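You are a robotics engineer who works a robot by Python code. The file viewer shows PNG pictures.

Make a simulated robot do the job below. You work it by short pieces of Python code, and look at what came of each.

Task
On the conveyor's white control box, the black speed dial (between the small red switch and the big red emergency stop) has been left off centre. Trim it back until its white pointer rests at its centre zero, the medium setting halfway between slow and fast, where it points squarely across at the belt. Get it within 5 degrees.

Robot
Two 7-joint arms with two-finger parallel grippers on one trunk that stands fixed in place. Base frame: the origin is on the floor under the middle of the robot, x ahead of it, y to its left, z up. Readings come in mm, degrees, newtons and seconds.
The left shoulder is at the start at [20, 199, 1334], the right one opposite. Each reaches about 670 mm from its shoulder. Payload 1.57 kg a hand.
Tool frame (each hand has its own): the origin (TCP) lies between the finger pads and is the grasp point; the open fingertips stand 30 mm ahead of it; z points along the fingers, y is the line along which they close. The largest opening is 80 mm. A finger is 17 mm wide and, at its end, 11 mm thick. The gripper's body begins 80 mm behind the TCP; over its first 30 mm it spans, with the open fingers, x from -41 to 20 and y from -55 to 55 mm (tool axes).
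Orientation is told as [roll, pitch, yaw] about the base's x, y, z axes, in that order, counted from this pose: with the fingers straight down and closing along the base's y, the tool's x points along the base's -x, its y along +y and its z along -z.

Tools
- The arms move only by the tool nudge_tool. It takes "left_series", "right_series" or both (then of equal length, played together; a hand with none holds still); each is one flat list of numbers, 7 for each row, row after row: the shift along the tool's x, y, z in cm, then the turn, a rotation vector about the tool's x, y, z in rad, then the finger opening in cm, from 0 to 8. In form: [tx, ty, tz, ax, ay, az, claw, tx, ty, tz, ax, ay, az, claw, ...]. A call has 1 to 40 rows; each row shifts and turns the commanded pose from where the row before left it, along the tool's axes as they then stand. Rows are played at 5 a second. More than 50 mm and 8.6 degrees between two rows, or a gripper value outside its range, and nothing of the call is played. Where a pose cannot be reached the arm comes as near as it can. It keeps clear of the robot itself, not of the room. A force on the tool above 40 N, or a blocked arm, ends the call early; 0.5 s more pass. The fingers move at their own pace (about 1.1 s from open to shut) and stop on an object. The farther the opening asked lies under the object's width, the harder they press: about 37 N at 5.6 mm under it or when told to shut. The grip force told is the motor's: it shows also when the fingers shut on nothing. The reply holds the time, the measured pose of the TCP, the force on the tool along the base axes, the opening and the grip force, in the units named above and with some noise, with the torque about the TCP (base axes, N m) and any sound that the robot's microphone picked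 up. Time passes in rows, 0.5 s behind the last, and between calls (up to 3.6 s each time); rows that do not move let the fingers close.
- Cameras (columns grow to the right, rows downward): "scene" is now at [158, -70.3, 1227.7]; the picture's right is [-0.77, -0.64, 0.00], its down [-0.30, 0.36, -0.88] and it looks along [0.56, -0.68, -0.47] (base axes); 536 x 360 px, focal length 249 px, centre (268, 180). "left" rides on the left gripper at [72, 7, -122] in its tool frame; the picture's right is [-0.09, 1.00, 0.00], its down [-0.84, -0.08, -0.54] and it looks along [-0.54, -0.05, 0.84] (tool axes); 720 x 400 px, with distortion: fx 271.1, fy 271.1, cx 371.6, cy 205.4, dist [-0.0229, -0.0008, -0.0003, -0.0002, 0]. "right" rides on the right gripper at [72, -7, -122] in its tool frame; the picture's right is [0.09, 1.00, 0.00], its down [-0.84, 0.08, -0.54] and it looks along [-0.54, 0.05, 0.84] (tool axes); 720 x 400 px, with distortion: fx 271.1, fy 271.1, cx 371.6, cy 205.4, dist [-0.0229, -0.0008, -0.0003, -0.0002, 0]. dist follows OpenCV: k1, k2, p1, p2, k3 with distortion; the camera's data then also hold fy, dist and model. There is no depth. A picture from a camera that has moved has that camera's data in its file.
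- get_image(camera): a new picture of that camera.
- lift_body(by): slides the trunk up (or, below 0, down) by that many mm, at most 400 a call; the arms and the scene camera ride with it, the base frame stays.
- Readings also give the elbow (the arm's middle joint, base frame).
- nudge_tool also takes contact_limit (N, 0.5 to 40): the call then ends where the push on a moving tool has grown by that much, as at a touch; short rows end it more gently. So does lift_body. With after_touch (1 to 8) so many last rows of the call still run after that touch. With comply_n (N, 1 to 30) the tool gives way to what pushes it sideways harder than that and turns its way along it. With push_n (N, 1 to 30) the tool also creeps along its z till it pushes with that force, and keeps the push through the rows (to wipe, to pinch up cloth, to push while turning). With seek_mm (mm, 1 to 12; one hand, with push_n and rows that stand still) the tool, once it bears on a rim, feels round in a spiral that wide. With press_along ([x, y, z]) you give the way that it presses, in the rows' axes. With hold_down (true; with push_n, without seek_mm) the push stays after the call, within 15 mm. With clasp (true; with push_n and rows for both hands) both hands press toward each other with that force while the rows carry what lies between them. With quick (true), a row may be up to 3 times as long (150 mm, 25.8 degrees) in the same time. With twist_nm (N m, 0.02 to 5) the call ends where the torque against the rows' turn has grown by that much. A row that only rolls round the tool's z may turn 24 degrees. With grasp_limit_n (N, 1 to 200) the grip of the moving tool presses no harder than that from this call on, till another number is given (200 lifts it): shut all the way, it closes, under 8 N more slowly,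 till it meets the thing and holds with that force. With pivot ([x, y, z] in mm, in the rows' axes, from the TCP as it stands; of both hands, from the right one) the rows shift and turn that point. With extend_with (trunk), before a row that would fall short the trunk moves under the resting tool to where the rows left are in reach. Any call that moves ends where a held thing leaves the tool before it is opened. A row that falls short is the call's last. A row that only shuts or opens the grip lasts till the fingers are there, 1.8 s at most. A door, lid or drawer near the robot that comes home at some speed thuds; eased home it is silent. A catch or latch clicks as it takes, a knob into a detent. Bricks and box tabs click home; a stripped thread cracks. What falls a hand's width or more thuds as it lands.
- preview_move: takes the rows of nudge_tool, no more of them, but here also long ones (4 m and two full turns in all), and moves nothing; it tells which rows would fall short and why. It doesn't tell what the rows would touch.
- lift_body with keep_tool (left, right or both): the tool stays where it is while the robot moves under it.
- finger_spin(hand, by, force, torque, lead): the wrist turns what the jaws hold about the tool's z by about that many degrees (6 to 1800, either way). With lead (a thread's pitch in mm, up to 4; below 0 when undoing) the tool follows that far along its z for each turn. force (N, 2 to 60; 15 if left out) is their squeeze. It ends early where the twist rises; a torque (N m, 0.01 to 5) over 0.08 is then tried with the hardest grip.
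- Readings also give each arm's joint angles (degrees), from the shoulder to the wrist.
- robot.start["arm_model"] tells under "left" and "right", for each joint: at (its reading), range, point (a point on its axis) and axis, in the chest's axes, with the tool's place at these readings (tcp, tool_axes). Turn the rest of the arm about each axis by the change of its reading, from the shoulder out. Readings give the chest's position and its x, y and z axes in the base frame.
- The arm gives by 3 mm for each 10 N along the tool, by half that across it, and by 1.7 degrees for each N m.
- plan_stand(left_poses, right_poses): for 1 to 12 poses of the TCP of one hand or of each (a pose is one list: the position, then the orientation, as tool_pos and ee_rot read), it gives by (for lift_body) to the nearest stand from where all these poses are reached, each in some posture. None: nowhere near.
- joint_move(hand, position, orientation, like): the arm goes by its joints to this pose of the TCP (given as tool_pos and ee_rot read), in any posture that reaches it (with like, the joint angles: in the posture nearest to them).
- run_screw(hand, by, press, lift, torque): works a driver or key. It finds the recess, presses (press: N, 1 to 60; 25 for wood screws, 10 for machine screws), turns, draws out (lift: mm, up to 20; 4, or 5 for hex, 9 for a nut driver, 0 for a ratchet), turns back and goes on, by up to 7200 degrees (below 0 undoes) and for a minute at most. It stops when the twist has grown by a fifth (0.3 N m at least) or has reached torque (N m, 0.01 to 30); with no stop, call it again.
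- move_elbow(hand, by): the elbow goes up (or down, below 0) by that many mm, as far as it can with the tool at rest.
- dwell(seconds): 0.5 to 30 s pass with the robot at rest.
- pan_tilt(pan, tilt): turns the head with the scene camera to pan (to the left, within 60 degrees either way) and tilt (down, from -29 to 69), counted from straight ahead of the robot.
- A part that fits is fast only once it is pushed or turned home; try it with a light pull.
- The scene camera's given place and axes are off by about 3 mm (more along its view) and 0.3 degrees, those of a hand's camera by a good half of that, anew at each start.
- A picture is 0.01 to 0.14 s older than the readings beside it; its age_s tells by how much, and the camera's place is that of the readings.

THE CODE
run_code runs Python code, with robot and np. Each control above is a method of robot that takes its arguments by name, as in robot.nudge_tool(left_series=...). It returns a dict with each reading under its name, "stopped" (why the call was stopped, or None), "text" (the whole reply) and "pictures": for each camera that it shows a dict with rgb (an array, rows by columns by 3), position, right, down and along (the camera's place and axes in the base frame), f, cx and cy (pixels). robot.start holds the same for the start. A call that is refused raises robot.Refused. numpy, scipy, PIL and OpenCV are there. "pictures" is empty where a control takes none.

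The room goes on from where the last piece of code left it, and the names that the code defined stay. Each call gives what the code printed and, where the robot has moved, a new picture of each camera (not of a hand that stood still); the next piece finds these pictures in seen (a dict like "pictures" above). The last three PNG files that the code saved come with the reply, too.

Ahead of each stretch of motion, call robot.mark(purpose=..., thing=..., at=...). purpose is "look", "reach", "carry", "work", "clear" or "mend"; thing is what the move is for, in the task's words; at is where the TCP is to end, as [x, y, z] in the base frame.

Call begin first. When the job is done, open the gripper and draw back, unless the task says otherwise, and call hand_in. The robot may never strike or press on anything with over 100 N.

Request:
begin()

```text
The code runs in /workdir/runs/start0.
time: 0.0
left_tool_pos: [241.0, -5.9, 1049.0]
left_ee_rot: [0.0, 0.0, 0.0]
left_wrist_force: [1.1, 0.9, 0.1]
left_torque: [0.01, -0.01, -0.03]
left_opening: 80.2
left_grasp_force: 0.1
left_joint angles: [47.7, 5.6, -67.5, 108.7, 51.6, -115.2, 85.5]
left_elbow: [205.8, 198.9, 1180.7]
right_tool_pos: [227.7, -264.2, 984.1]
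right_ee_rot: [0.0, 0.0, 0.1]
right_wrist_force: [0.3, -0.2, 1.2]
right_torque: [-0.01, 0.0, -0.01]
right_opening: 79.9
right_grasp_force: 0.0
right_joint angles: [-3.3, 47.9, -13.4, 125.1, 46.1, -101.5, 34.3]
right_elbow: [36.8, -369.9, 1169.3]
trunk travel left (down, up): [-709.0, 531.0]
chest position: [0.6, -0.1, 1332.0]
chest axes: [[1.0, 0.0, 0.0], [0.0, 1.0, 0.0], [0.0, 0.0, 1.0]]
head pan, tilt: [-50.4, 27.8]
at 0 s; pictures: scene, right, left
```

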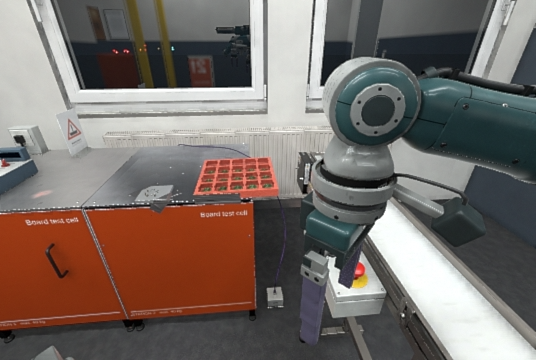

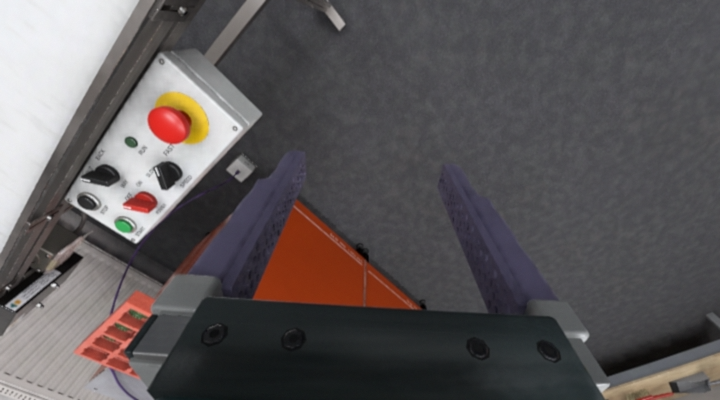

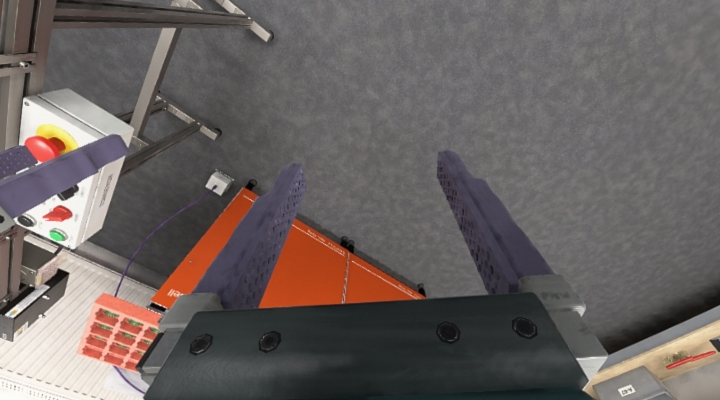

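```python
import cv2
from PIL import Image
P=robot.start['pictures']
for k,p in P.items():
    print(k,{a:b for a,b in p.items() if a!='rgb'})
def crop(p,box,s,name):
    im=Image.fromarray(p['rgb']).crop(box)
    im=im.resize((im.width*s,im.height*s),Image.BICUBIC); im.save(name)
crop(P['right'],(50,30,280,260),4,'a.png')
crop(P['left'],(0,70,160,270),5,'b.png')
crop(P['scene'],(280,200,440,360),5,'c.png')
print({k:v for k,v in robot.start.items() if k not in('pictures',)})
```

```text
scene {'position': array([ 158. ,  -70.3, 1227.7]), 'right': array([-0.7701, -0.6379,  0.    ]), 'down': array([-0.2973,  0.3589, -0.8848]), 'along': array([ 0.5644, -0.6814, -0.4661]), 'f': 248.6, 'cx': 268.0, 'cy': 180.0, 'age_s': 0.04}
right {'position': array([ 154.1, -270.4, 1104.6]), 'right': array([-9.230e-02,  9.957e-01, -9.000e-04]), 'down': array([0.8373, 0.0781, 0.5411]), 'along': array([ 0.5389,  0.0492, -0.841 ]), 'f': 271.1, 'cx': 371.6, 'cy': 205.4, 'fy': 271.1, 'dist': array([-0.0229, -0.0008, -0.0003, -0.0002,  0.    ]), 'model': 'radial', 'age_s': 0.024}
left {'position': array([1.6940e+02, 4.0000e-01, 1.1691e+03]), 'right': array([0.0926, 0.9957, 0.    ]), 'down': array([ 0.8367, -0.0779,  0.542 ]), 'along': array([ 0.5397, -0.0502, -0.8404]), 'f': 271.1, 'cx': 371.6, 'cy': 205.4, 'fy': 271.1, 'dist': array([-0.0229, -0.0008, -0.0003, -0.0002,  0.    ]), 'model': 'radial', 'age_s': 0.038}
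{'stopped': None, 'text': 'time: 0.0\nleft_tool_pos: [241.0, -5.9, 1049.0]\nleft_ee_rot: [0.0, 0.0, 0.0]\nleft_wrist_force: [1.1, 0.9, 0.1]\nleft_torque: [0.01, -0.01, -0.03]\nleft_opening: 80.2\nleft_grasp_force: 0.1\nleft_joint angles: [47.7, 5.6, -67.5, 108.7, 51.6, -115.2, 85.5]\nleft_elbow: [205.8, 198.9, 1180.7]\nright_tool_pos: [227.7, -264.2, 984.1]\nright_ee_rot: [0.0, 0.0, 0.1]\nright_wrist_force: [0.3, -0.2, 1.2]\nright_torque: [-0.01, 0.0, -0.01]\nright_opening: 79.9\nright_grasp_force: 0.0\nright_joint angles: [-3.3, 47.9, -13.4, 125.1, 46.1, -101.5, 34.3]\nright_elbow: [36.8, -369.9, 1169.3]\ntrunk travel left (down, up): [-709.0, 531.0]\nchest position: [0.6, -0.1, 1332.0]\nchest axes: [[1.0, 0.0, 0.0], [0.0, 1.0, 0.0], [0.0, 0.0, 1.0]]\nhead pan, tilt: [-50.4, 27.8]', 'time': 0.0, 'left_tool_pos': [241.0, -5.9, 1049.0], 'left_ee_rot': [0.0, 0.0, 0.0], 'left_wrist_force': [1.1, 0.9, 0.1], 'left_torque': [0.01, -0.01, -0.03], 'left_opening': 80.2, 'left_grasp_force': 0.1, 'left_joint angles': [47.7, 5.6, -67.5, 108.7, 51.6, -115.2, 85.5], 'left_elbow': [205.8, 198.9, 1180.7], 'right_tool_pos': [227.7, -264.2, 984.1], 'right_ee_rot': [0.0, 0.0, 0.1], 'right_wrist_force': [0.3, -0.2, 1.2], 'right_torque': [-0.01, 0.0, -0.01], 'right_opening': 79.9, 'right_grasp_force': 0.0, 'right_joint angles': [-3.3, 47.9, -13.4, 125.1, 46.1, -101.5, 34.3], 'right_elbow': [36.8, -369.9, 1169.3], 'trunk travel left (down, up)': [-709.0, 531.0], 'chest position': [0.6, -0.1, 1332.0], 'chest axes': [[1.0, 0.0, 0.0], [0.0, 1.0, 0.0], [0.0, 0.0, 1.0]], 'head pan, tilt': [-50.4, 27.8], 'arm_model': {'left': {'at': [47.73, 5.65, -67.46, 108.71, 51.56, -115.16, 85.47], 'range': [[-66.0, 170.0], [-23.0, 147.0], [-147.0, 147.0], [2.0, 144.0], [-164.0, 164.0], [-115.0, 115.0], [-172.0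, 172.0]], 'point': [[20.0, 137.8, 0.0], [20.0, 198.9, 0.0], [72.8, 206.0, -48.0], [204.7, 198.4, -154.3], [230.7, 129.4, -139.0], [241.5, -6.1, -75.1], [241.5, -6.1, -130.1]], 'axis': [[0.0, -1.0, 0.0], [0.6726, 0.0, 0.74], [-0.7364, -0.0984, 0.6693], [-0.5933, -0.3814, -0.7089], [-0.0716, 0.9021, -0.4255], [-0.9969, -0.0791, 0.0], [0.0, 0.0003, 1.0]], 'slides': [False, False, False, False, False, False, False], 'tcp': [241.5, -6.1, -285.1], 'tool_axes': [[-1.0, -0.0002, 0.0], [-0.0002, 1.0, -0.0003], [0.0, -0.0003, -1.0]]}, 'right': {'at': [-3.29, 47.85, -13.45, 125.07, 46.1, -101.46, 34.33], 'range': [[-66.0, 170.0], [-23.0, 147.0], [-147.0, 147.0], [2.0, 144.0], [-164.0, 164.0], [-115.0, 115.0], [-172.0, 172.0]], 'point': [[20.0, -137.8, 0.0], [20.0, -198.9, 0.0], [17.2, -252.1, -48.1], [36.0, -372.2, -166.2], [106.8, -346.6, -170.0], [228.2, -263.5, -140.2], [228.2, -263.5, -195.2]], 'axis': [[0.0, -1.0, 0.0], [-0.9984, 0.0, 0.0573], [-0.0385, -0.7414, -0.6699], [0.2735, -0.6526, 0.7066], [0.8087, 0.5537, 0.1984], [0.5648, -0.8252, 0.0006], [0.0, -0.0007, -1.0]], 'slides': [False, False, False, False, False, False, False], 'tcp': [228.2, -263.6, -350.2], 'tool_axes': [[-1.0, -0.0011, 0.0], [-0.0011, 1.0, -0.0007], [0.0, -0.0007, -1.0]]}}}
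at 0 s; pictures: a.png, b.png, c.png
```

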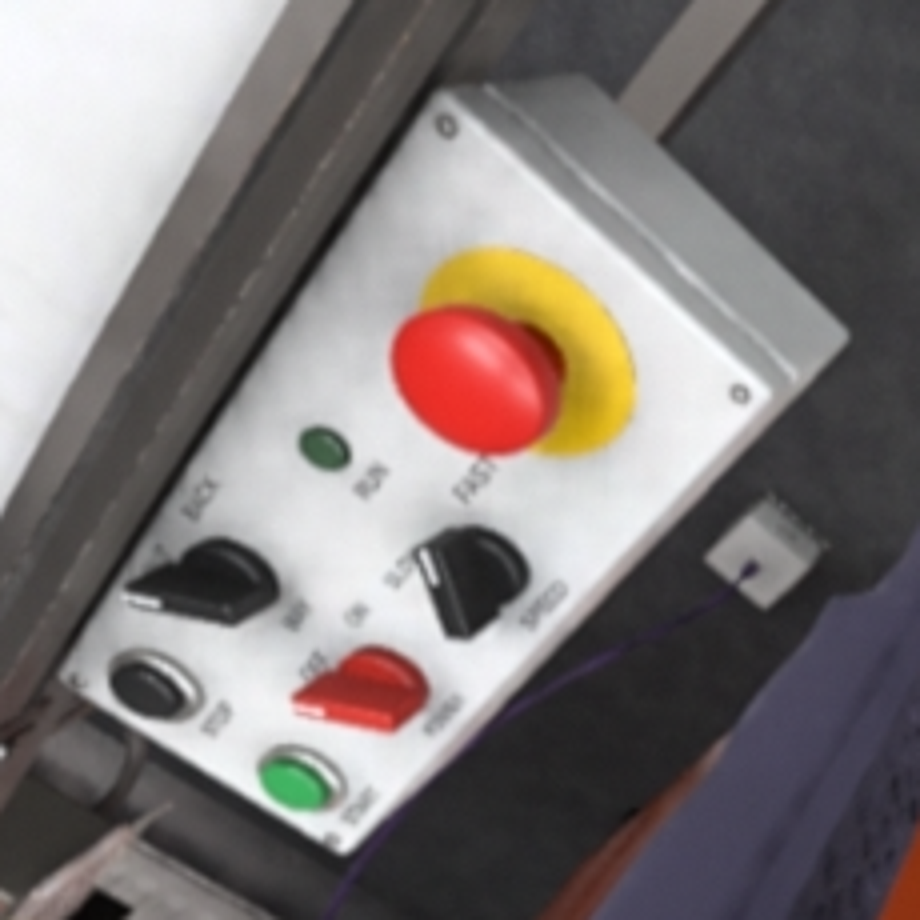

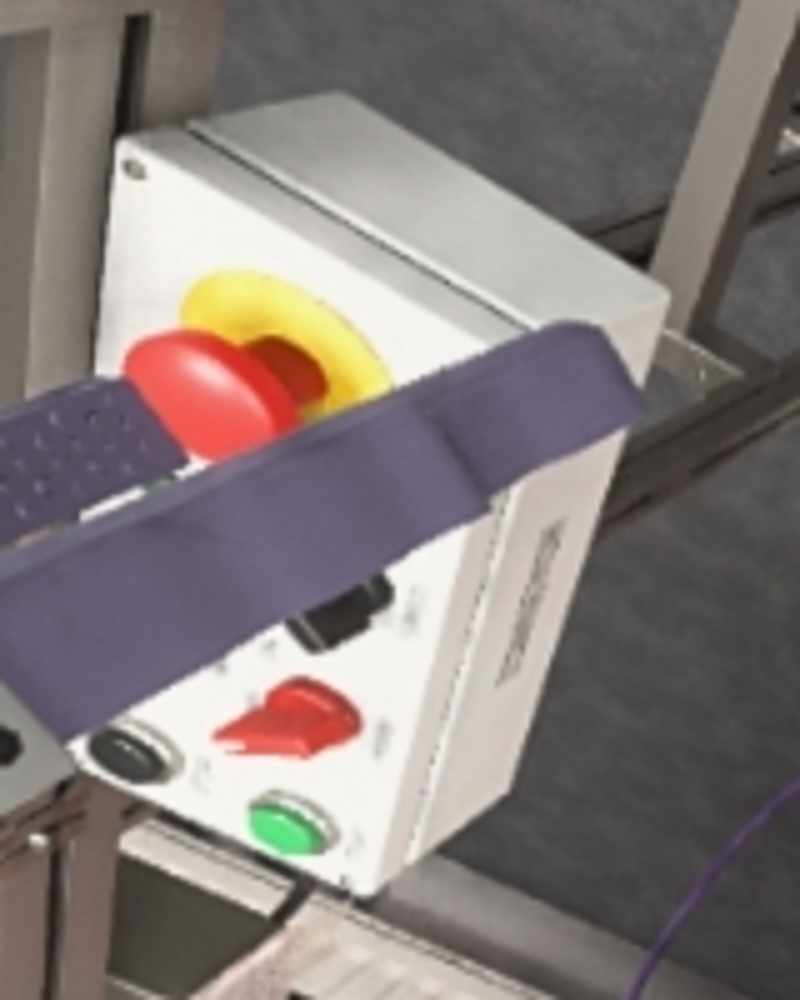

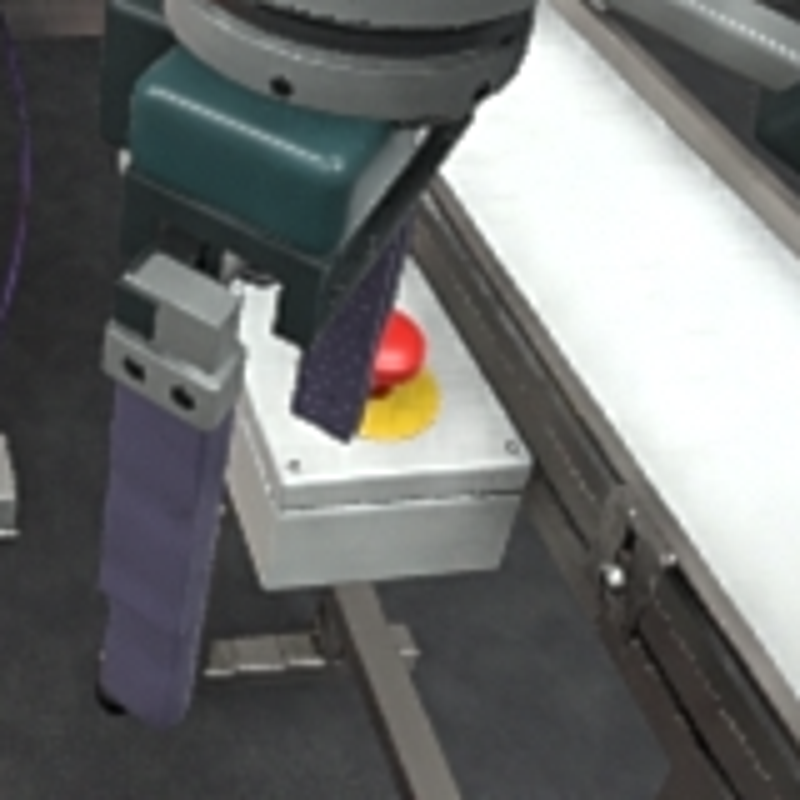

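```python
def ray(p,u,v):
    x=(u-p['cx'])/p['f']; y=(v-p['cy'])/p.get('fy',p['f'])
    if 'dist' in p:
        K=np.array([[p['f'],0,p['cx']],[0,p['fy'],p['cy']],[0,0,1]])
        x,y=cv2.undistortPointsIter(np.array([[[u,v]]],float),K,np.array(p['dist']),None,None,(3,50,1e-9))[0,0]
    d=np.array(p['along'])+x*np.array(p['right'])+y*np.array(p['down'])
    return np.array(p['position'],float),d/np.linalg.norm(d)
def tri(rs):
    A=sum(np.eye(3)-np.outer(d,d) for o,d in rs); b=sum((np.eye(3)-np.outer(d,d))@o for o,d in rs)
    X=np.linalg.solve(A,b)
    return X,[round(float(np.linalg.norm(np.cross(X-o,d))),1) for o,d in rs]
def onz(p,u,v,z):
    o,d=ray(p,u,v); return o+d*(z-o[2])/d[2]
def proj(p,X):
    X=np.atleast_2d(X)-p['position']
    c=np.stack([X@p['right'],X@p['down'],X@p['along']],1)
    K=np.array([[p['f'],0,p['cx']],[0,p.get('fy',p['f']),p['cy']],[0,0,1]])
    return cv2.projectPoints(c,np.zeros(3),np.zeros(3),K,np.array(p.get('dist',np.zeros(5))))[0][:,0]
np.set_printoptions(precision=1,suppress=True)
R_=lambda x,y:ray(P['right'],50+x/4,30+y/4)
L_=lambda x,y:ray(P['left'],x/5,70+y/5)
S_=lambda x,y:ray(P['scene'],280+x/5,200+y/5)
print('A',tri([R_(446,126),L_(134,168),S_(512,447)]))
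print('B',tri([R_(740,393),S_(294,466)]))
print('C',tri([R_(331,840),L_(347,883)]))
print('green',tri([R_(294,783),L_(283,828)]))
print('stop',tri([R_(147,689),L_(127,755)]))
print('redptr',tri([R_(310,711),L_(229,748)]))
print('estop',tri([R_(473,380),L_(208,395),S_(385,348)]))
for z in (820,830,840,850):
    pts=[onz(P['right'],50+x/4,30+y/4,z) for x,y in [(446,126),(740,393),(331,840),(78,683)]]
    print(z,pts)
    for i in range(4):
        d=pts[(i+1)%4]-pts[i]; print('  ',np.linalg.norm(d).round(1),np.degrees(np.arctan2(d[1],d[0])).round(1))
```

```text
A (array([ 199.7, -491.8,  784.7]), [1.1, 1.6, 1.4])
B (array([ 262.8, -420.6,  792.4]), [0.3, 0.3])
C (array([ 459. , -618.8,  782.8]), [0.5, 0.5])
green (array([ 427.8, -617.8,  787.1]), [0.3, 0.3])
stop (array([ 392.2, -659.4,  783.9]), [0.1, 0.1])
redptr (array([ 379. , -578.2,  807.3]), [0.2, 0.2])
estop (array([ 257.7, -484.7,  810.7]), [1.0, 2.2, 3.2])
820 [array([ 193.8, -466.5,  820. ]), array([ 252.9, -407.2,  820. ]), array([ 424.4, -579.1,  820. ]), array([ 365.4, -638.1,  820. ])]
   83.8 45.1
   242.8 -45.1
   83.4 -135.0
   242.6 135.0
830 [array([ 192.4, -459.7,  830. ]), array([ 249.5, -402.4,  830. ]), array([ 414.9, -568.2,  830. ]), array([ 358. , -625.1,  830. ])]
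   80.8 45.1
   234.2 -45.1
   80.5 -135.0
   234.1 135.0
840 [array([ 191. , -452.8,  840. ]), array([ 246. , -397.6,  840. ]), array([ 405.4, -557.4,  840. ]), array([ 350.5, -612.2,  840. ])]
   77.9 45.1
   225.7 -45.1
   77.5 -135.0
   225.6 135.0
850 [array([ 189.6, -445.9,  850. ]), array([ 242.5, -392.8,  850. ]), array([ 395.9, -546.6,  850. ]), array([ 343.1, -599.3,  850. ])]
   74.9 45.1
   217.2 -45.1
   74.6 -135.0
   217.0 135.0
at 0 s; pictures: none, as the robot has not moved
```

```python
def avg(cam,n=6):
    ps=[]
    for i in range(n):
        r=robot.get_image(camera=cam); ps.append(r['pictures'][cam])
    p=dict(ps[-1]); p['rgb']=np.mean([q['rgb'] for q in ps],0).round().astype(np.uint8)
    for k in('position','right','down','along'): p[k]=np.mean([q[k] for q in ps],0)
    return p
pr=avg('right',4); pl=avg('left',2)
def crop(p,box,s,name,g=1.0):
    a=(255*(p['rgb']/255.)**g).astype(np.uint8)
    im=Image.fromarray(a).crop(box)
    im=im.resize((im.width*s,im.height*s),Image.BICUBIC); im.save(name)
crop(pr,(135,145,195,205),15,'a.png',0.6)
crop(pl,(35,170,95,230),15,'b.png',0.6)
for z in (803,807,811):
    a=[onz(P['right'],50+x/4,30+y/4,z) for x,y in [(423,553),(434,583),(458,635)]]
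    d=a[0]-a[2];print(a,np.linalg.norm(d),np.degrees(np.arctan2(d[1],d[0])))
print(onz(P['right'],50+484/4,30+567/4,786))
print(onz(P['right'],50+527/4,30+352/4,784))
```

```text
[array([ 317.9, -523. ,  803. ]), array([ 328.2, -522.9,  803. ]), array([ 346.8, -521.2,  803. ])] 28.975173425560353 -176.538468624494
[array([ 315.7, -519.6,  807. ]), array([ 325.9, -519.6,  807. ]), array([ 344.3, -517.9,  807. ])] 28.590887305857976 -176.53846862449402
[array([ 313.5, -516.3,  811. ]), array([ 323.6, -516.2,  811. ]), array([ 341.7, -514.6,  811. ])] 28.206601186155602 -176.53846862449382
[ 330.5 -518.4  786. ]
[ 258.4 -485.8  784. ]
at 0 s; pictures: a.png, b.png
```

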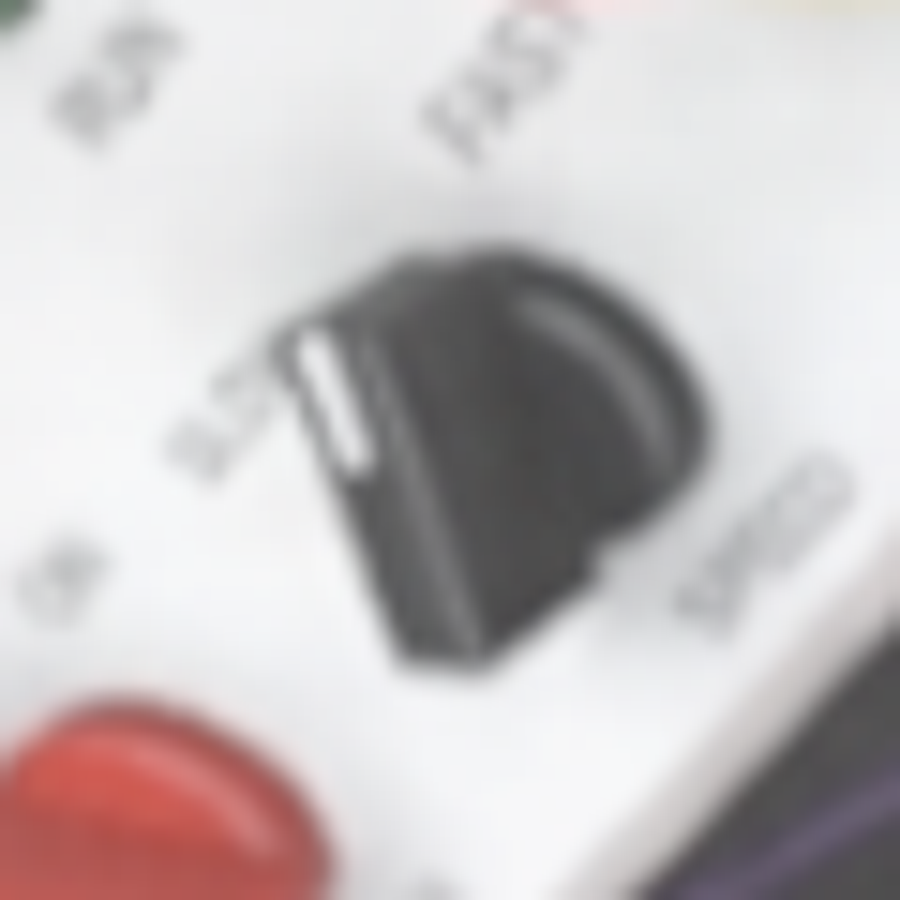

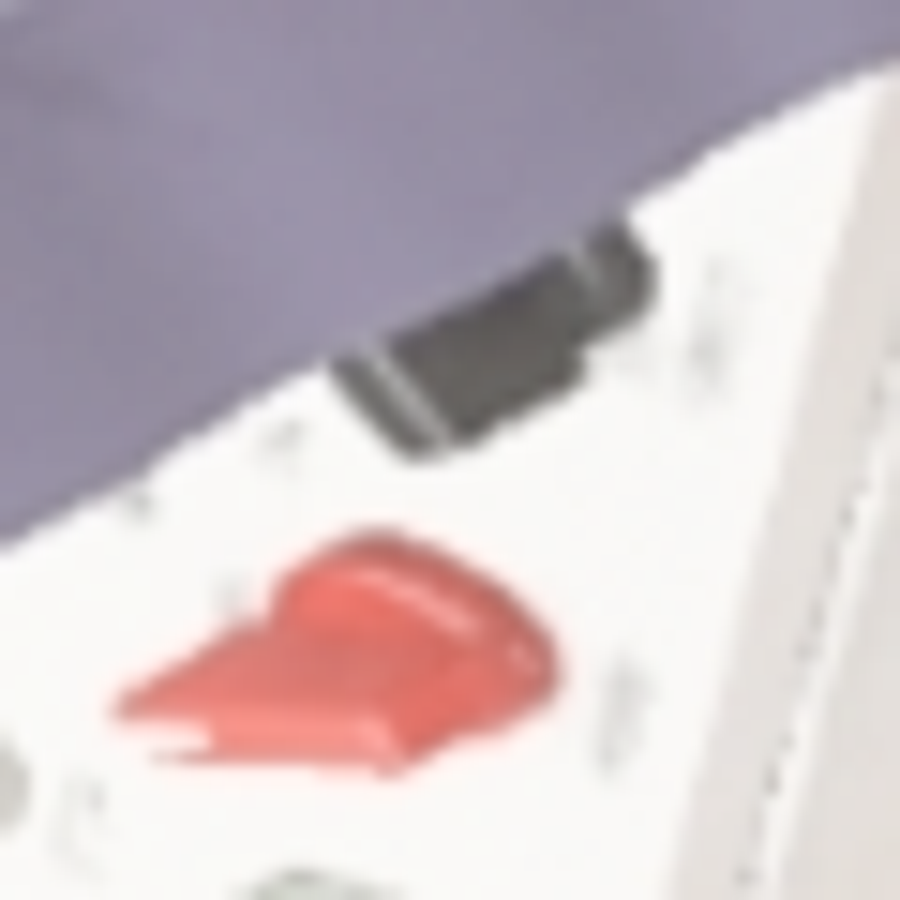

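```python
print(robot.plan_stand(right_poses=[[330,-519,890,0,0,2],[330,-519,822,0,0,2],[330,-519,822,0,0,47],[330,-519,900,0,0,45]]))
from scipy.spatial.transform import Rotation as Rot
R0=np.diag([-1.,1,-1])
def Rof(e): return Rot.from_euler('xyz',e,degrees=True).as_matrix()@R0
def rows_to(p0,Ra,poses):
    out=[];p=np.array(p0,float);R=Ra
    for q,Rq,c in poses:
        out+=list(R.T@(np.array(q)-p)/10)+list(Rot.from_matrix(R.T@Rq).as_rotvec())+[c]
        p=np.array(q,float);R=Rq
    return [float(x) for x in out]
def line(p0,e0,p1,e1,c0,c1,n):
    ps=[]
    for i in range(1,n+1):
        t=i/n; s=t*t*(3-2*t)
        ps.append((np.array(p0)+(np.array(p1)-np.array(p0))*s,Rof(np.array(e0)+(np.array(e1)-np.array(e0))*s),c0+(c1-c0)*t))
    return rows_to(p0,Rof(e0),ps)
st=robot.start
rows=line(st['right_tool_pos'],st['right_ee_rot'],[330,-519,880],[0,0,2],8,3,12)
print(robot.preview_move(right_series=rows)['text'])
# belt edge by planes from two cameras
def plane(p,a,b):
    o,d1=ray(p,*a);_,d2=ray(p,*b);n=np.cross(d1,d2);return n/np.linalg.norm(n),o
ax=np.array([1,-1,0])/2**.5; cr=np.array([-1,-1,0])/2**.5
def sect(r):
    o,d=r; return np.array([o@cr,0,o[2]]),np.array([d@cr,0,d[2]])/np.hypot(d@cr,d[2])
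print('belt edge',tri([sect(R_(140,255)),sect(S_(620,430))]), 'dial cross',np.array([330,-519,0])@cr)
crop(pr,(0,0,300,320),3,'a.png',0.7)
```

```text
{'stopped': None, 'text': 'by: None', 'by': None, 'pictures': {}}
right hand would fall short: row 10, 11, 12 (row 10: the arm is stretched; short by 26.0 mm and 0.0 degrees; the last pose is in reach with the trunk moved by -150.0 mm; with extend_with the robot looks for a place from which the rows are in reach)
belt edge (array([225.4,   0. , 829.5]), [0.0, 0.0]) dial cross 133.64318164425748
at 0 s; pictures: scene, a.png
```

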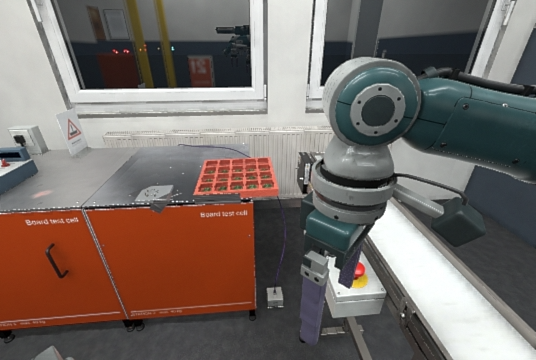

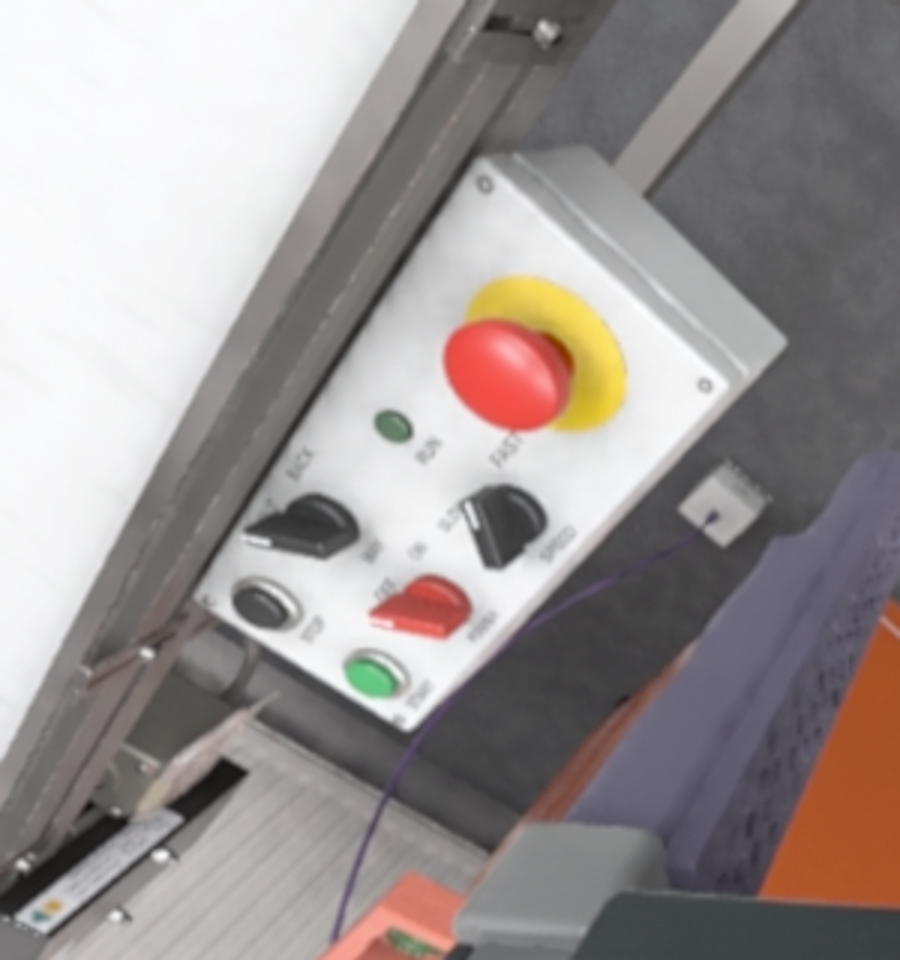

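```python
for ps in ([[330,-519,890,0,0,2]],[[330,-519,822,0,0,2]],[[330,-519,822,0,0,47]],[[330,-519,822,0,0,2],[330,-519,822,0,0,47]],[[330,-519,860,0,0,2],[330,-519,822,0,0,2],[330,-519,822,0,0,47]]):
    print(ps,robot.plan_stand(right_poses=ps)['text'])
M=st['arm_model']['right']
def fk(q):
    R=np.eye(3);t=np.zeros(3);pts=[]
    for i in range(7):
        a=np.array(M['axis'][i]);a=a/np.linalg.norm(a);p=np.array(M['point'][i])
        pts.append(R@p+t)
        Ri=Rot.from_rotvec(a*np.radians(q[i]-M['at'][i])).as_matrix()
        t=t+R@(p-Ri@p);R=R@Ri
    return R@np.array(M['tcp'])+t,R@np.array(M['tool_axes']).T,pts
from scipy.optimize import least_squares
lo,hi=np.array(M['range']).T
def ik(pos,e,cz,q0):
    Rt=Rof(e);tp=np.array(pos)-[0,0,cz]
    def f(q):
        p,R,_=fk(q);return np.r_[p-tp,300*Rot.from_matrix(R@Rt.T).as_rotvec(),0.01*(q-q0)]
    s=least_squares(f,np.clip(q0,lo+.1,hi-.1),bounds=(lo,hi));return s.x,np.linalg.norm(s.fun[:6]),fk(s.x)[2][3]+[0,0,cz]
q0=np.array(M['at'])
for by in(-150,-200,-230,-260,-300):
    for z,y in((880,2),(822,2),(822,47)):
        print(by,z,y,*ik([330,-519,z],[0,0,y],1334+by,q0))
```

```text
[[330, -519, 890, 0, 0, 2]] by: None
[[330, -519, 822, 0, 0, 2]] by: None
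[[330, -519, 822, 0, 0, 47]] by: None
[[330, -519, 822, 0, 0, 2], [330, -519, 822, 0, 0, 47]] by: None
[[330, -519, 860, 0, 0, 2], [330, -519, 822, 0, 0, 2], [330, -519, 822, 0, 0, 47]] by: None
-150 880 2 [ 51.1  51.9 -17.9  33.8  45.2 -90.4 -35.3] 0.027132639829965843 [ 155.4 -382.3 1106.9]
-150 822 2 [ 55.7  45.3 -20.3  13.1  43.  -75.3 -43. ] 6.525765964287538 [ 178.2 -362.5 1105.8]
-150 822 47 [ 55.8  45.6 -23.3  13.1  45.8 -75.1 -87.7] 6.527295830714611 [ 178.2 -362.5 1105.8]
-200 880 2 [ 53.5  55.6 -17.4  42.5  46.  -99.9 -32.1] 0.018564359234298534 [ 148.6 -392.  1070. ]
-200 822 2 [ 51.6  51.1 -18.2  31.3  44.7 -88.6 -36.2] 0.03130813454463555 [ 158.2 -379.8 1056.1]
-200 822 47 [ 52.   51.8 -21.2  31.4  47.5 -88.  -80.7] 0.03512904139332562 [ 157.5 -380.9 1057.4]
-230 880 2 [  57.7   56.8  -18.    44.4   45.3 -104.8  -31.7] 0.017718177204293306 [ 149.8 -394.6 1051.4]
-230 822 2 [ 51.3  53.9 -17.4  38.8  45.9 -94.9 -33.4] 0.021402073178246387 [ 150.7 -387.5 1031.5]
-230 822 47 [ 51.9  54.8 -20.8  38.8  48.8 -94.1 -77.7] 0.024312366266654548 [ 149.6 -389.  1033.5]
-260 880 2 [  63.5   57.2  -19.4   44.3   43.6 -109.3  -32.3] 0.018254687158880643 [ 153.6 -395.2 1035.1]
-260 822 2 [  53.7   55.7  -17.4   42.7   46.  -100.2  -32.1] 0.018454108991001854 [ 148.6 -392.2 1010.7]
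-260 822 47 [ 54.4  56.8 -20.9  42.7  49.  -99.4 -76.3] 0.021071588062991333 [ 147.1 -393.9 1013. ]
-300 880 2 [  73.8   56.4  -22.5   41.2   39.7 -114.2  -34.3] 0.021264664864945413 [ 161.7 -392.7 1018. ]
-300 822 2 [  59.8   57.   -18.5   44.6   44.7 -106.6  -31.8] 0.017781647661960127 [ 151.  -395.1  986.6]
-300 822 47 [  60.5   58.1  -22.    44.6   47.8 -105.8  -76. ] 0.02027970269665655 [ 149.3 -396.8  989. ]
at 0 s; pictures: scene
```

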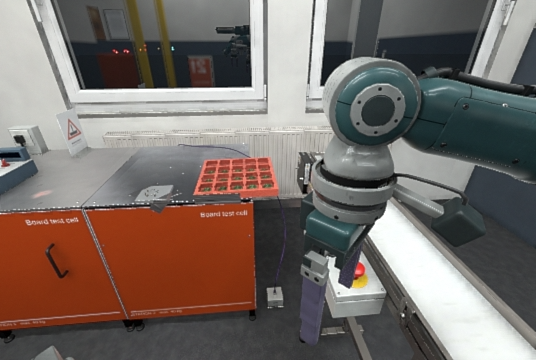

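```python
print(ik([228,-264,909],[0,0,0],1334-220,q0))
robot.mark(purpose="reach",thing="black speed dial",at=[330,-519,865])
r=robot.lift_body(by=-75); print(r['stopped'],r['right_tool_pos'])
r=robot.lift_body(by=-145,keep_tool='right'); print(r['text'])
rows=line(r['right_tool_pos'],r['right_ee_rot'],[330,-519,870],[0,0,2],8,3,12)
print(robot.preview_move(right_series=rows+[0,0,4.8,0,0,0,3, 0,0,0,0,0,-0.78,3])['text'])
```

```text
(array([  25.9,   64.9,  -15. ,  137. ,   83.3, -115. ,   54.4]), np.float64(0.004005770668342043), array([  89.7, -412.7, 1028.4]))
None [228.9, -263.8, 908.8]
time: 4.1
left_tool_pos: [242.1, -5.9, 829.2]
left_ee_rot: [0.0, 0.0, 0.0]
left_wrist_force: [-0.1, 0.0, -1.3]
left_torque: [0.01, -0.01, 0.02]
left_opening: 80.2
left_grasp_force: 0.0
left_joint angles: [47.8, 5.7, -67.5, 108.8, 51.6, -115.2, 85.5]
left_elbow: [205.9, 201.0, 958.7]
right_tool_pos: [228.4, -263.8, 908.8]
right_ee_rot: [-0.1, -0.1, 0.0]
right_wrist_force: [-0.2, 0.7, 0.4]
right_torque: [0.03, -0.03, -0.03]
right_opening: 79.9
right_grasp_force: 0.1
right_joint angles: [25.7, 64.0, -14.3, 137.0, 83.0, -116.0, 54.4]
right_elbow: [93.3, -407.7, 1025.7]
trunk travel left (down, up): [-489.0, 751.0]
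chest position: [1.2, 1.0, 1113.7]
chest axes: [[1.0, 0.0, 0.0], [0.0, 1.0, 0.0], [0.0, 0.0, 1.0]]
head pan, tilt: [-50.4, 27.8]
every row is in reach
at 4 s; pictures: scene, right, left
```

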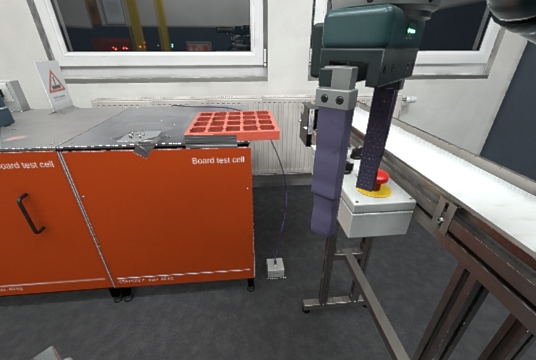

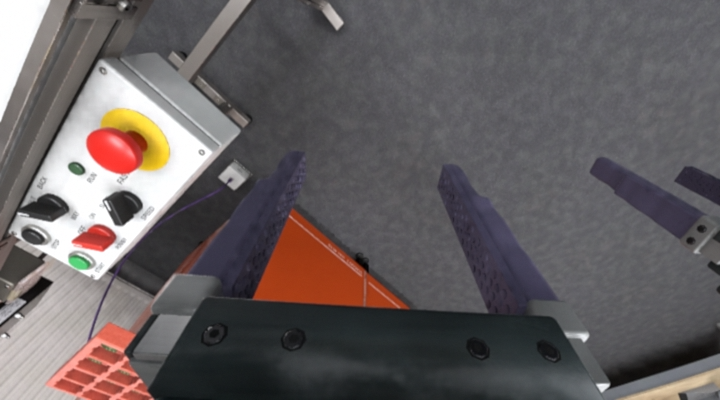

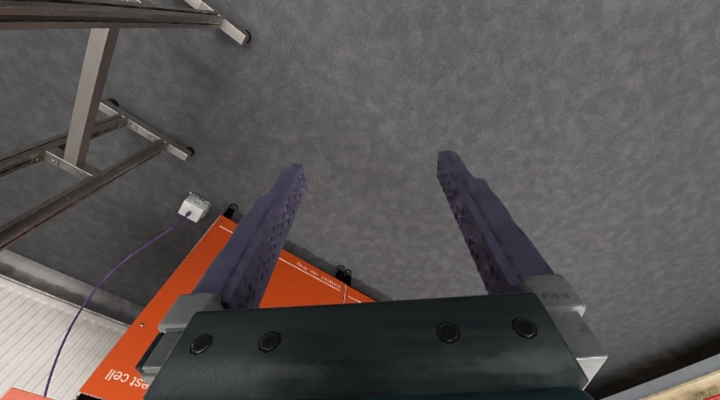

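```python
P1=dict(seen)
robot.mark(purpose="reach",thing="black speed dial",at=[330,-519,866])
rows=line(r['right_tool_pos'],r['right_ee_rot'],[330,-519,866],[0,0,2],8,3.2,12)
r=robot.nudge_tool(right_series=rows)
def show(r): print(r['stopped'],'|',' ; '.join(l for l in r['text'].split('\n') if not l.startswith(('left','trunk','chest','head'))))
show(r)
p2=avg('right',4)
crop(p2,(290,60,450,220),6,'a.png',0.6)
```

```text
None | time: 7.0 ; right_tool_pos: [329.2, -518.1, 866.1] ; right_ee_rot: [-0.1, 0.2, 1.9] ; right_wrist_force: [0.2, -0.2, -0.2] ; right_torque: [0.0, -0.02, 0.0] ; right_opening: 32.0 ; right_grasp_force: 0.0 ; right_joint angles: [56.9, 59.7, -30.5, 43.7, 56.9, -97.9, -28.7] ; right_elbow: [142.7, -399.4, 1061.0] ; right joints allow a turn about the tool's z of: [210.0, -140.0]
at 7 s; pictures: scene, right, a.png
```

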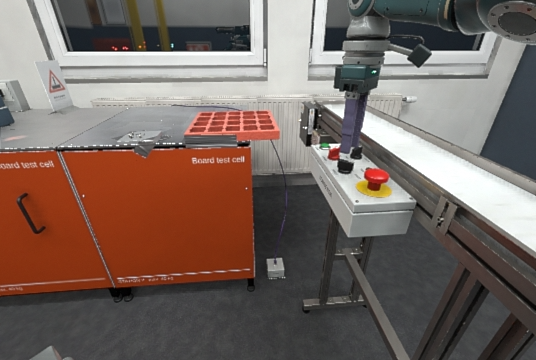

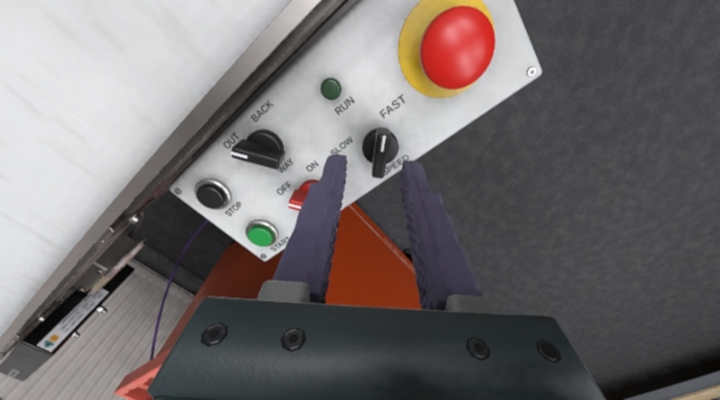

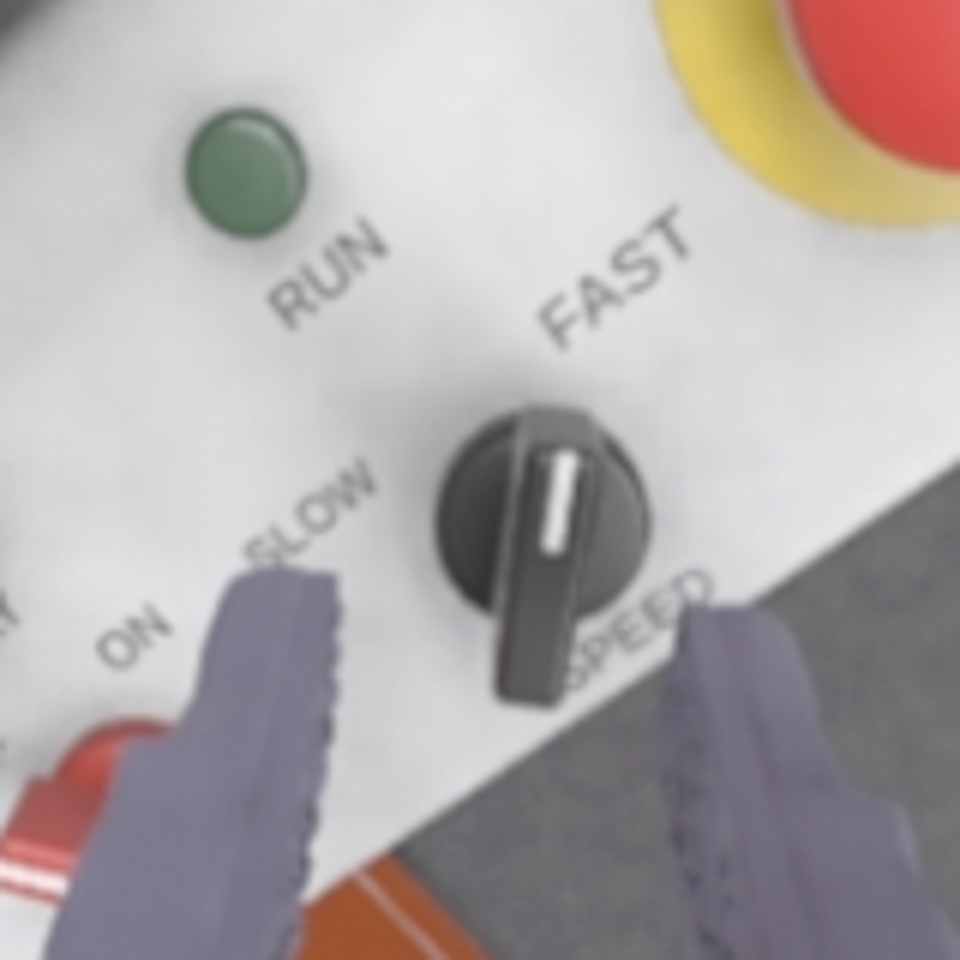

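```python
from scipy import ndimage as ni
def gray(p): return p['rgb'].astype(float).mean(2)
def blob(p,u,v,th=150,w=14):
    g=gray(p);u=int(u);v=int(v);s=g[v-w:v+w+1,u-w:u+w+1]
    l,n=ni.label(s>th);yy,xx=np.mgrid[-w:w+1,-w:w+1]
    d=np.where(l>0,xx**2+yy**2,1e9);m=l==l.flat[d.argmin()]
    m=ni.binary_dilation(m);ww=np.clip(s-80,0,None)*m
    return u+(ww*xx).sum()/ww.sum()+.5,v+(ww*yy).sum()/ww.sum()+.5,m.sum()
b2=blob(p2,383,143);b1=blob(P1['right'],109,207);b0=blob(pr,157,171);print(b0,b1,b2)
print('ptr',tri([ray(p2,*b2[:2]),ray(P1['right'],*b1[:2]),ray(pr,*b0[:2])]))
print('B',tri([R_(740,393),ray(p2,532,72),ray(P1['right'],202,153)]))
print('C',tri([R_(331,840),ray(p2,263,256.5)]))
print('D',tri([R_(78,683),ray(p2,178,191)]))
def ortho(p,c,z,half,s,yaw=45):
    n=int(2*half*s);t=(np.arange(n)+.5)/s-half
    a=np.radians(yaw);ex=np.array([np.cos(a),np.sin(a),0]);ey=np.array([-np.sin(a),np.cos(a),0])
    X=np.array([c[0],c[1],z])+t[:,None,None]*ex+t[None,:,None]*ey
    uv=proj(p,X.reshape(-1,3)).reshape(n,n,2).astype(np.float32)-.5
    return cv2.remap(p['rgb'],uv[...,0],uv[...,1],cv2.INTER_CUBIC)
def oshow(im,name,g=.6):
    im=(255*(im/255.)**g).astype(np.uint8);n=len(im)//2
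    im[n,::3]=[0,255,0];im[::3,n]=[0,255,0];Image.fromarray(im).save(name)
oshow(ortho(p2,[330,-519],807,30,14,2),'a.png')
oshow(ortho(p2,[330,-519],784,180,2.7,45),'b.png',1)
ps=avg('scene',4);crop(ps,(310,125,400,205),10,'c.png',.6)
for z in(784,787,790):
    a,b=onz(p2,290+436/6,60+520/6,z),onz(p2,290+652/6,60+520/6,z);print(z,(a+b)/2,np.linalg.norm(a-b))
```

```text
(np.float64(157.0758377425044), np.float64(171.54812295288485), np.int64(36)) (np.float64(102.15608729692698), np.float64(208.45953709140733), np.int64(453)) (np.float64(383.383963494133), np.float64(143.09483454398708), np.int64(74))
ptr (array([ 315. , -512. ,  820.2]), [0.7, 2.7, 2.9])
B (array([ 263.6, -420.8,  792.9]), [1.2, 0.5, 0.8])
C (array([ 451.9, -610. ,  792.1]), [0.7, 0.7])
D (array([ 387.4, -675.9,  790.8]), [0.2, 0.2])
784 [ 330.6 -511.2  784. ] 28.220454608664646
787 [ 329.5 -511.4  787. ] 27.804632585943697
790 [ 328.4 -511.6  790. ] 27.38881056322276
at 7 s; pictures: a.png, b.png, c.png
```

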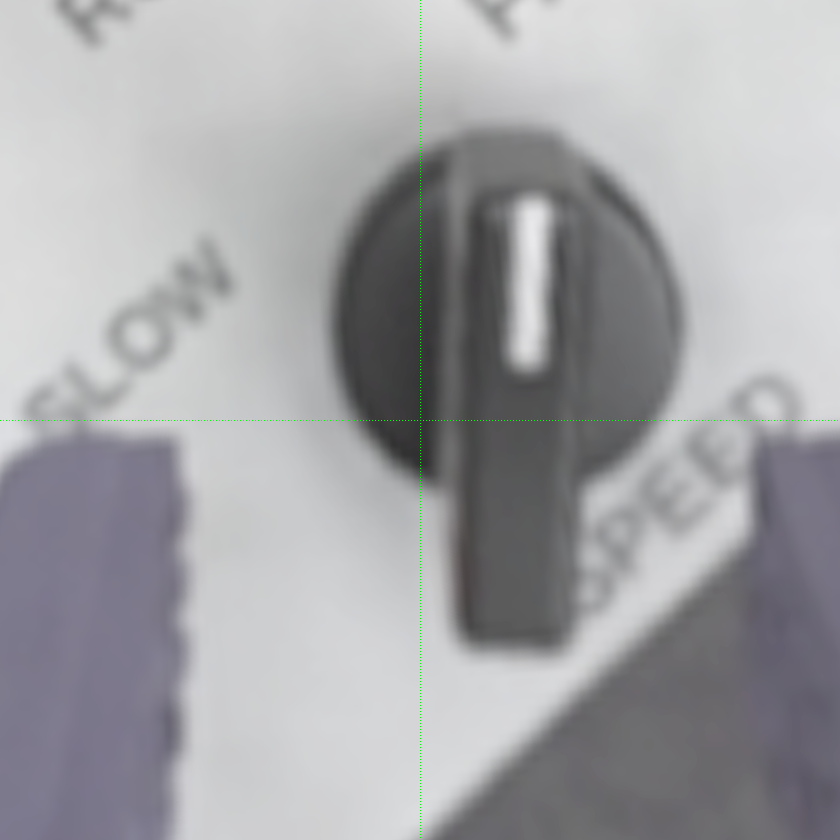

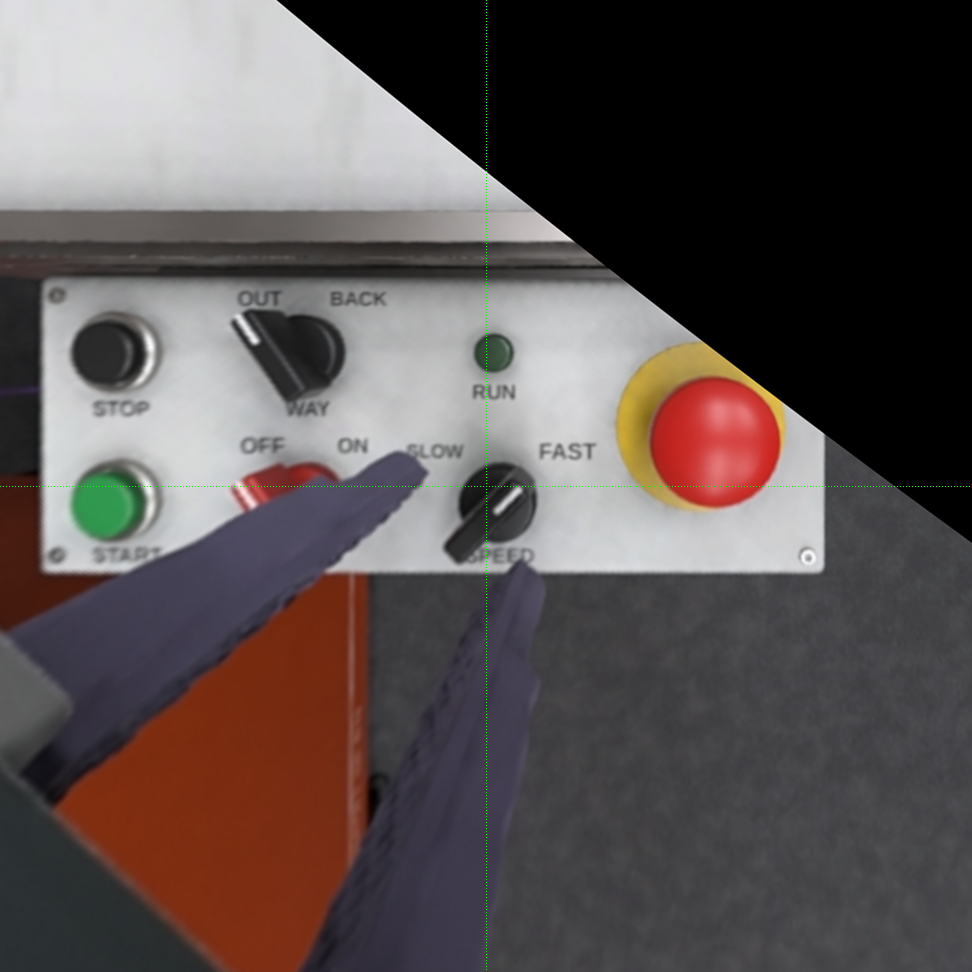

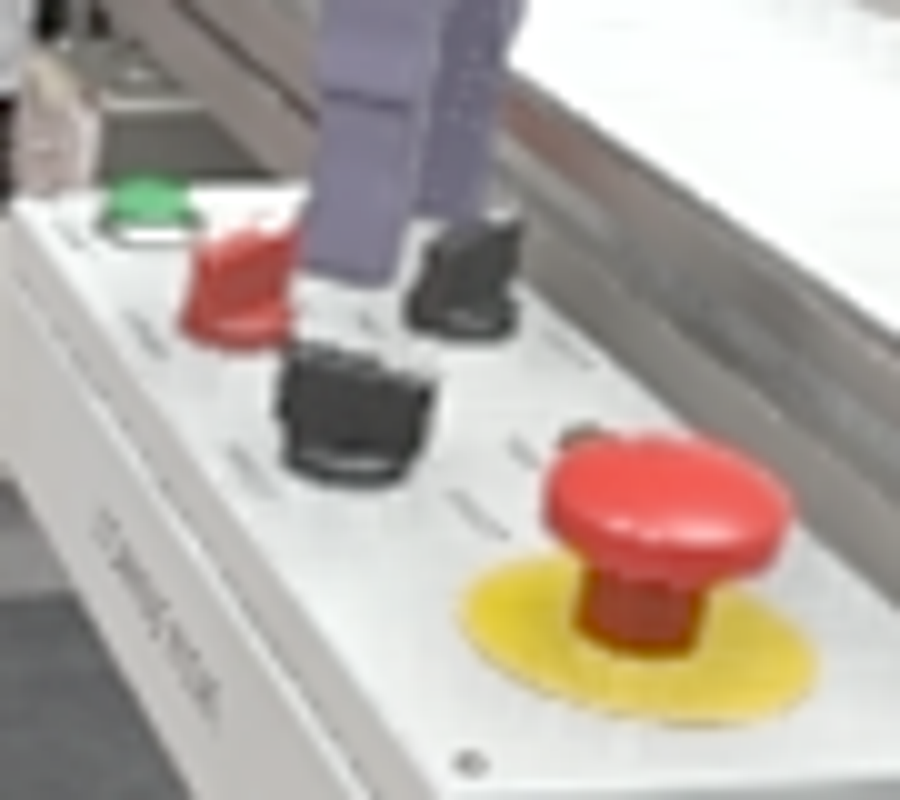

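```python
X,e=tri([ray(p2,*b2[:2]),ray(pr,*b0[:2])]);print('ptr',X,e)
print('with scene',tri([ray(p2,*b2[:2]),ray(ps,310+39.5,125+36.5)]))
print('B scene',tri([ray(p2,532,72),ray(ps,310+47,125+76.3)]))
zt=X[2]
for z in(793,796,799):
    a,b=onz(p2,290+436/6,60+520/6,z),onz(p2,290+652/6,60+520/6,z);print(z,(a+b)/2,np.linalg.norm(a-b))
a,b=onz(p2,290+566/6,60+452/6,zt),onz(p2,290+528/6,60+705/6,zt);print(a,b,(a+b)/2,np.degrees(np.arctan2(*(b-a)[[1,0]])))
c=(a+b)/2
oshow(ortho(p2,c,zt,25,16,3),'a.png')
oshow(ortho(pr,c,zt,25,16,3),'b.png')
oshow(ortho(P1['right'],c,792,25,16,3),'c.png')
T=np.array(r['right_tool_pos']);Rt=Rof(r['right_ee_rot'])
print('tips predicted',(proj(p2,np.array([T+Rt@[x,y,30] for x in(8.5,6) for y in(-16,16)]))-[290,60])*6)
print('tips seen',[Rt.T@(onz(p2,290+u/6,60+v/6,T[2]-30)-T) for u,v in((337,573),(688,604))])
```

```text
ptr [ 315.9 -512.4  815.5] [0.5, 0.5]
with scene (array([ 317.9, -511.9,  814.2]), [1.0, 1.0])
B scene (array([ 263.4, -420.2,  791.5]), [0.7, 0.7])
793 [ 327.3 -511.9  793. ] 26.972988540501703
796 [ 326.2 -512.1  796. ] 26.557166517780765
799 [ 325.1 -512.4  799. ] 26.141344495059712
[ 311.2 -512.4  815.5] [ 341.9 -512.3  815.5] [ 326.6 -512.4  815.5] 0.15872840312754563
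tips predicted [[340.  588.3]
 [658.6 615.4]
 [339.  611.4]
 [654.9 638.1]]
tips seen [array([ 10.1, -16.4,  30.1]), array([10. , 18.7, 30. ])]
at 7 s; pictures: a.png, b.png, c.png
```

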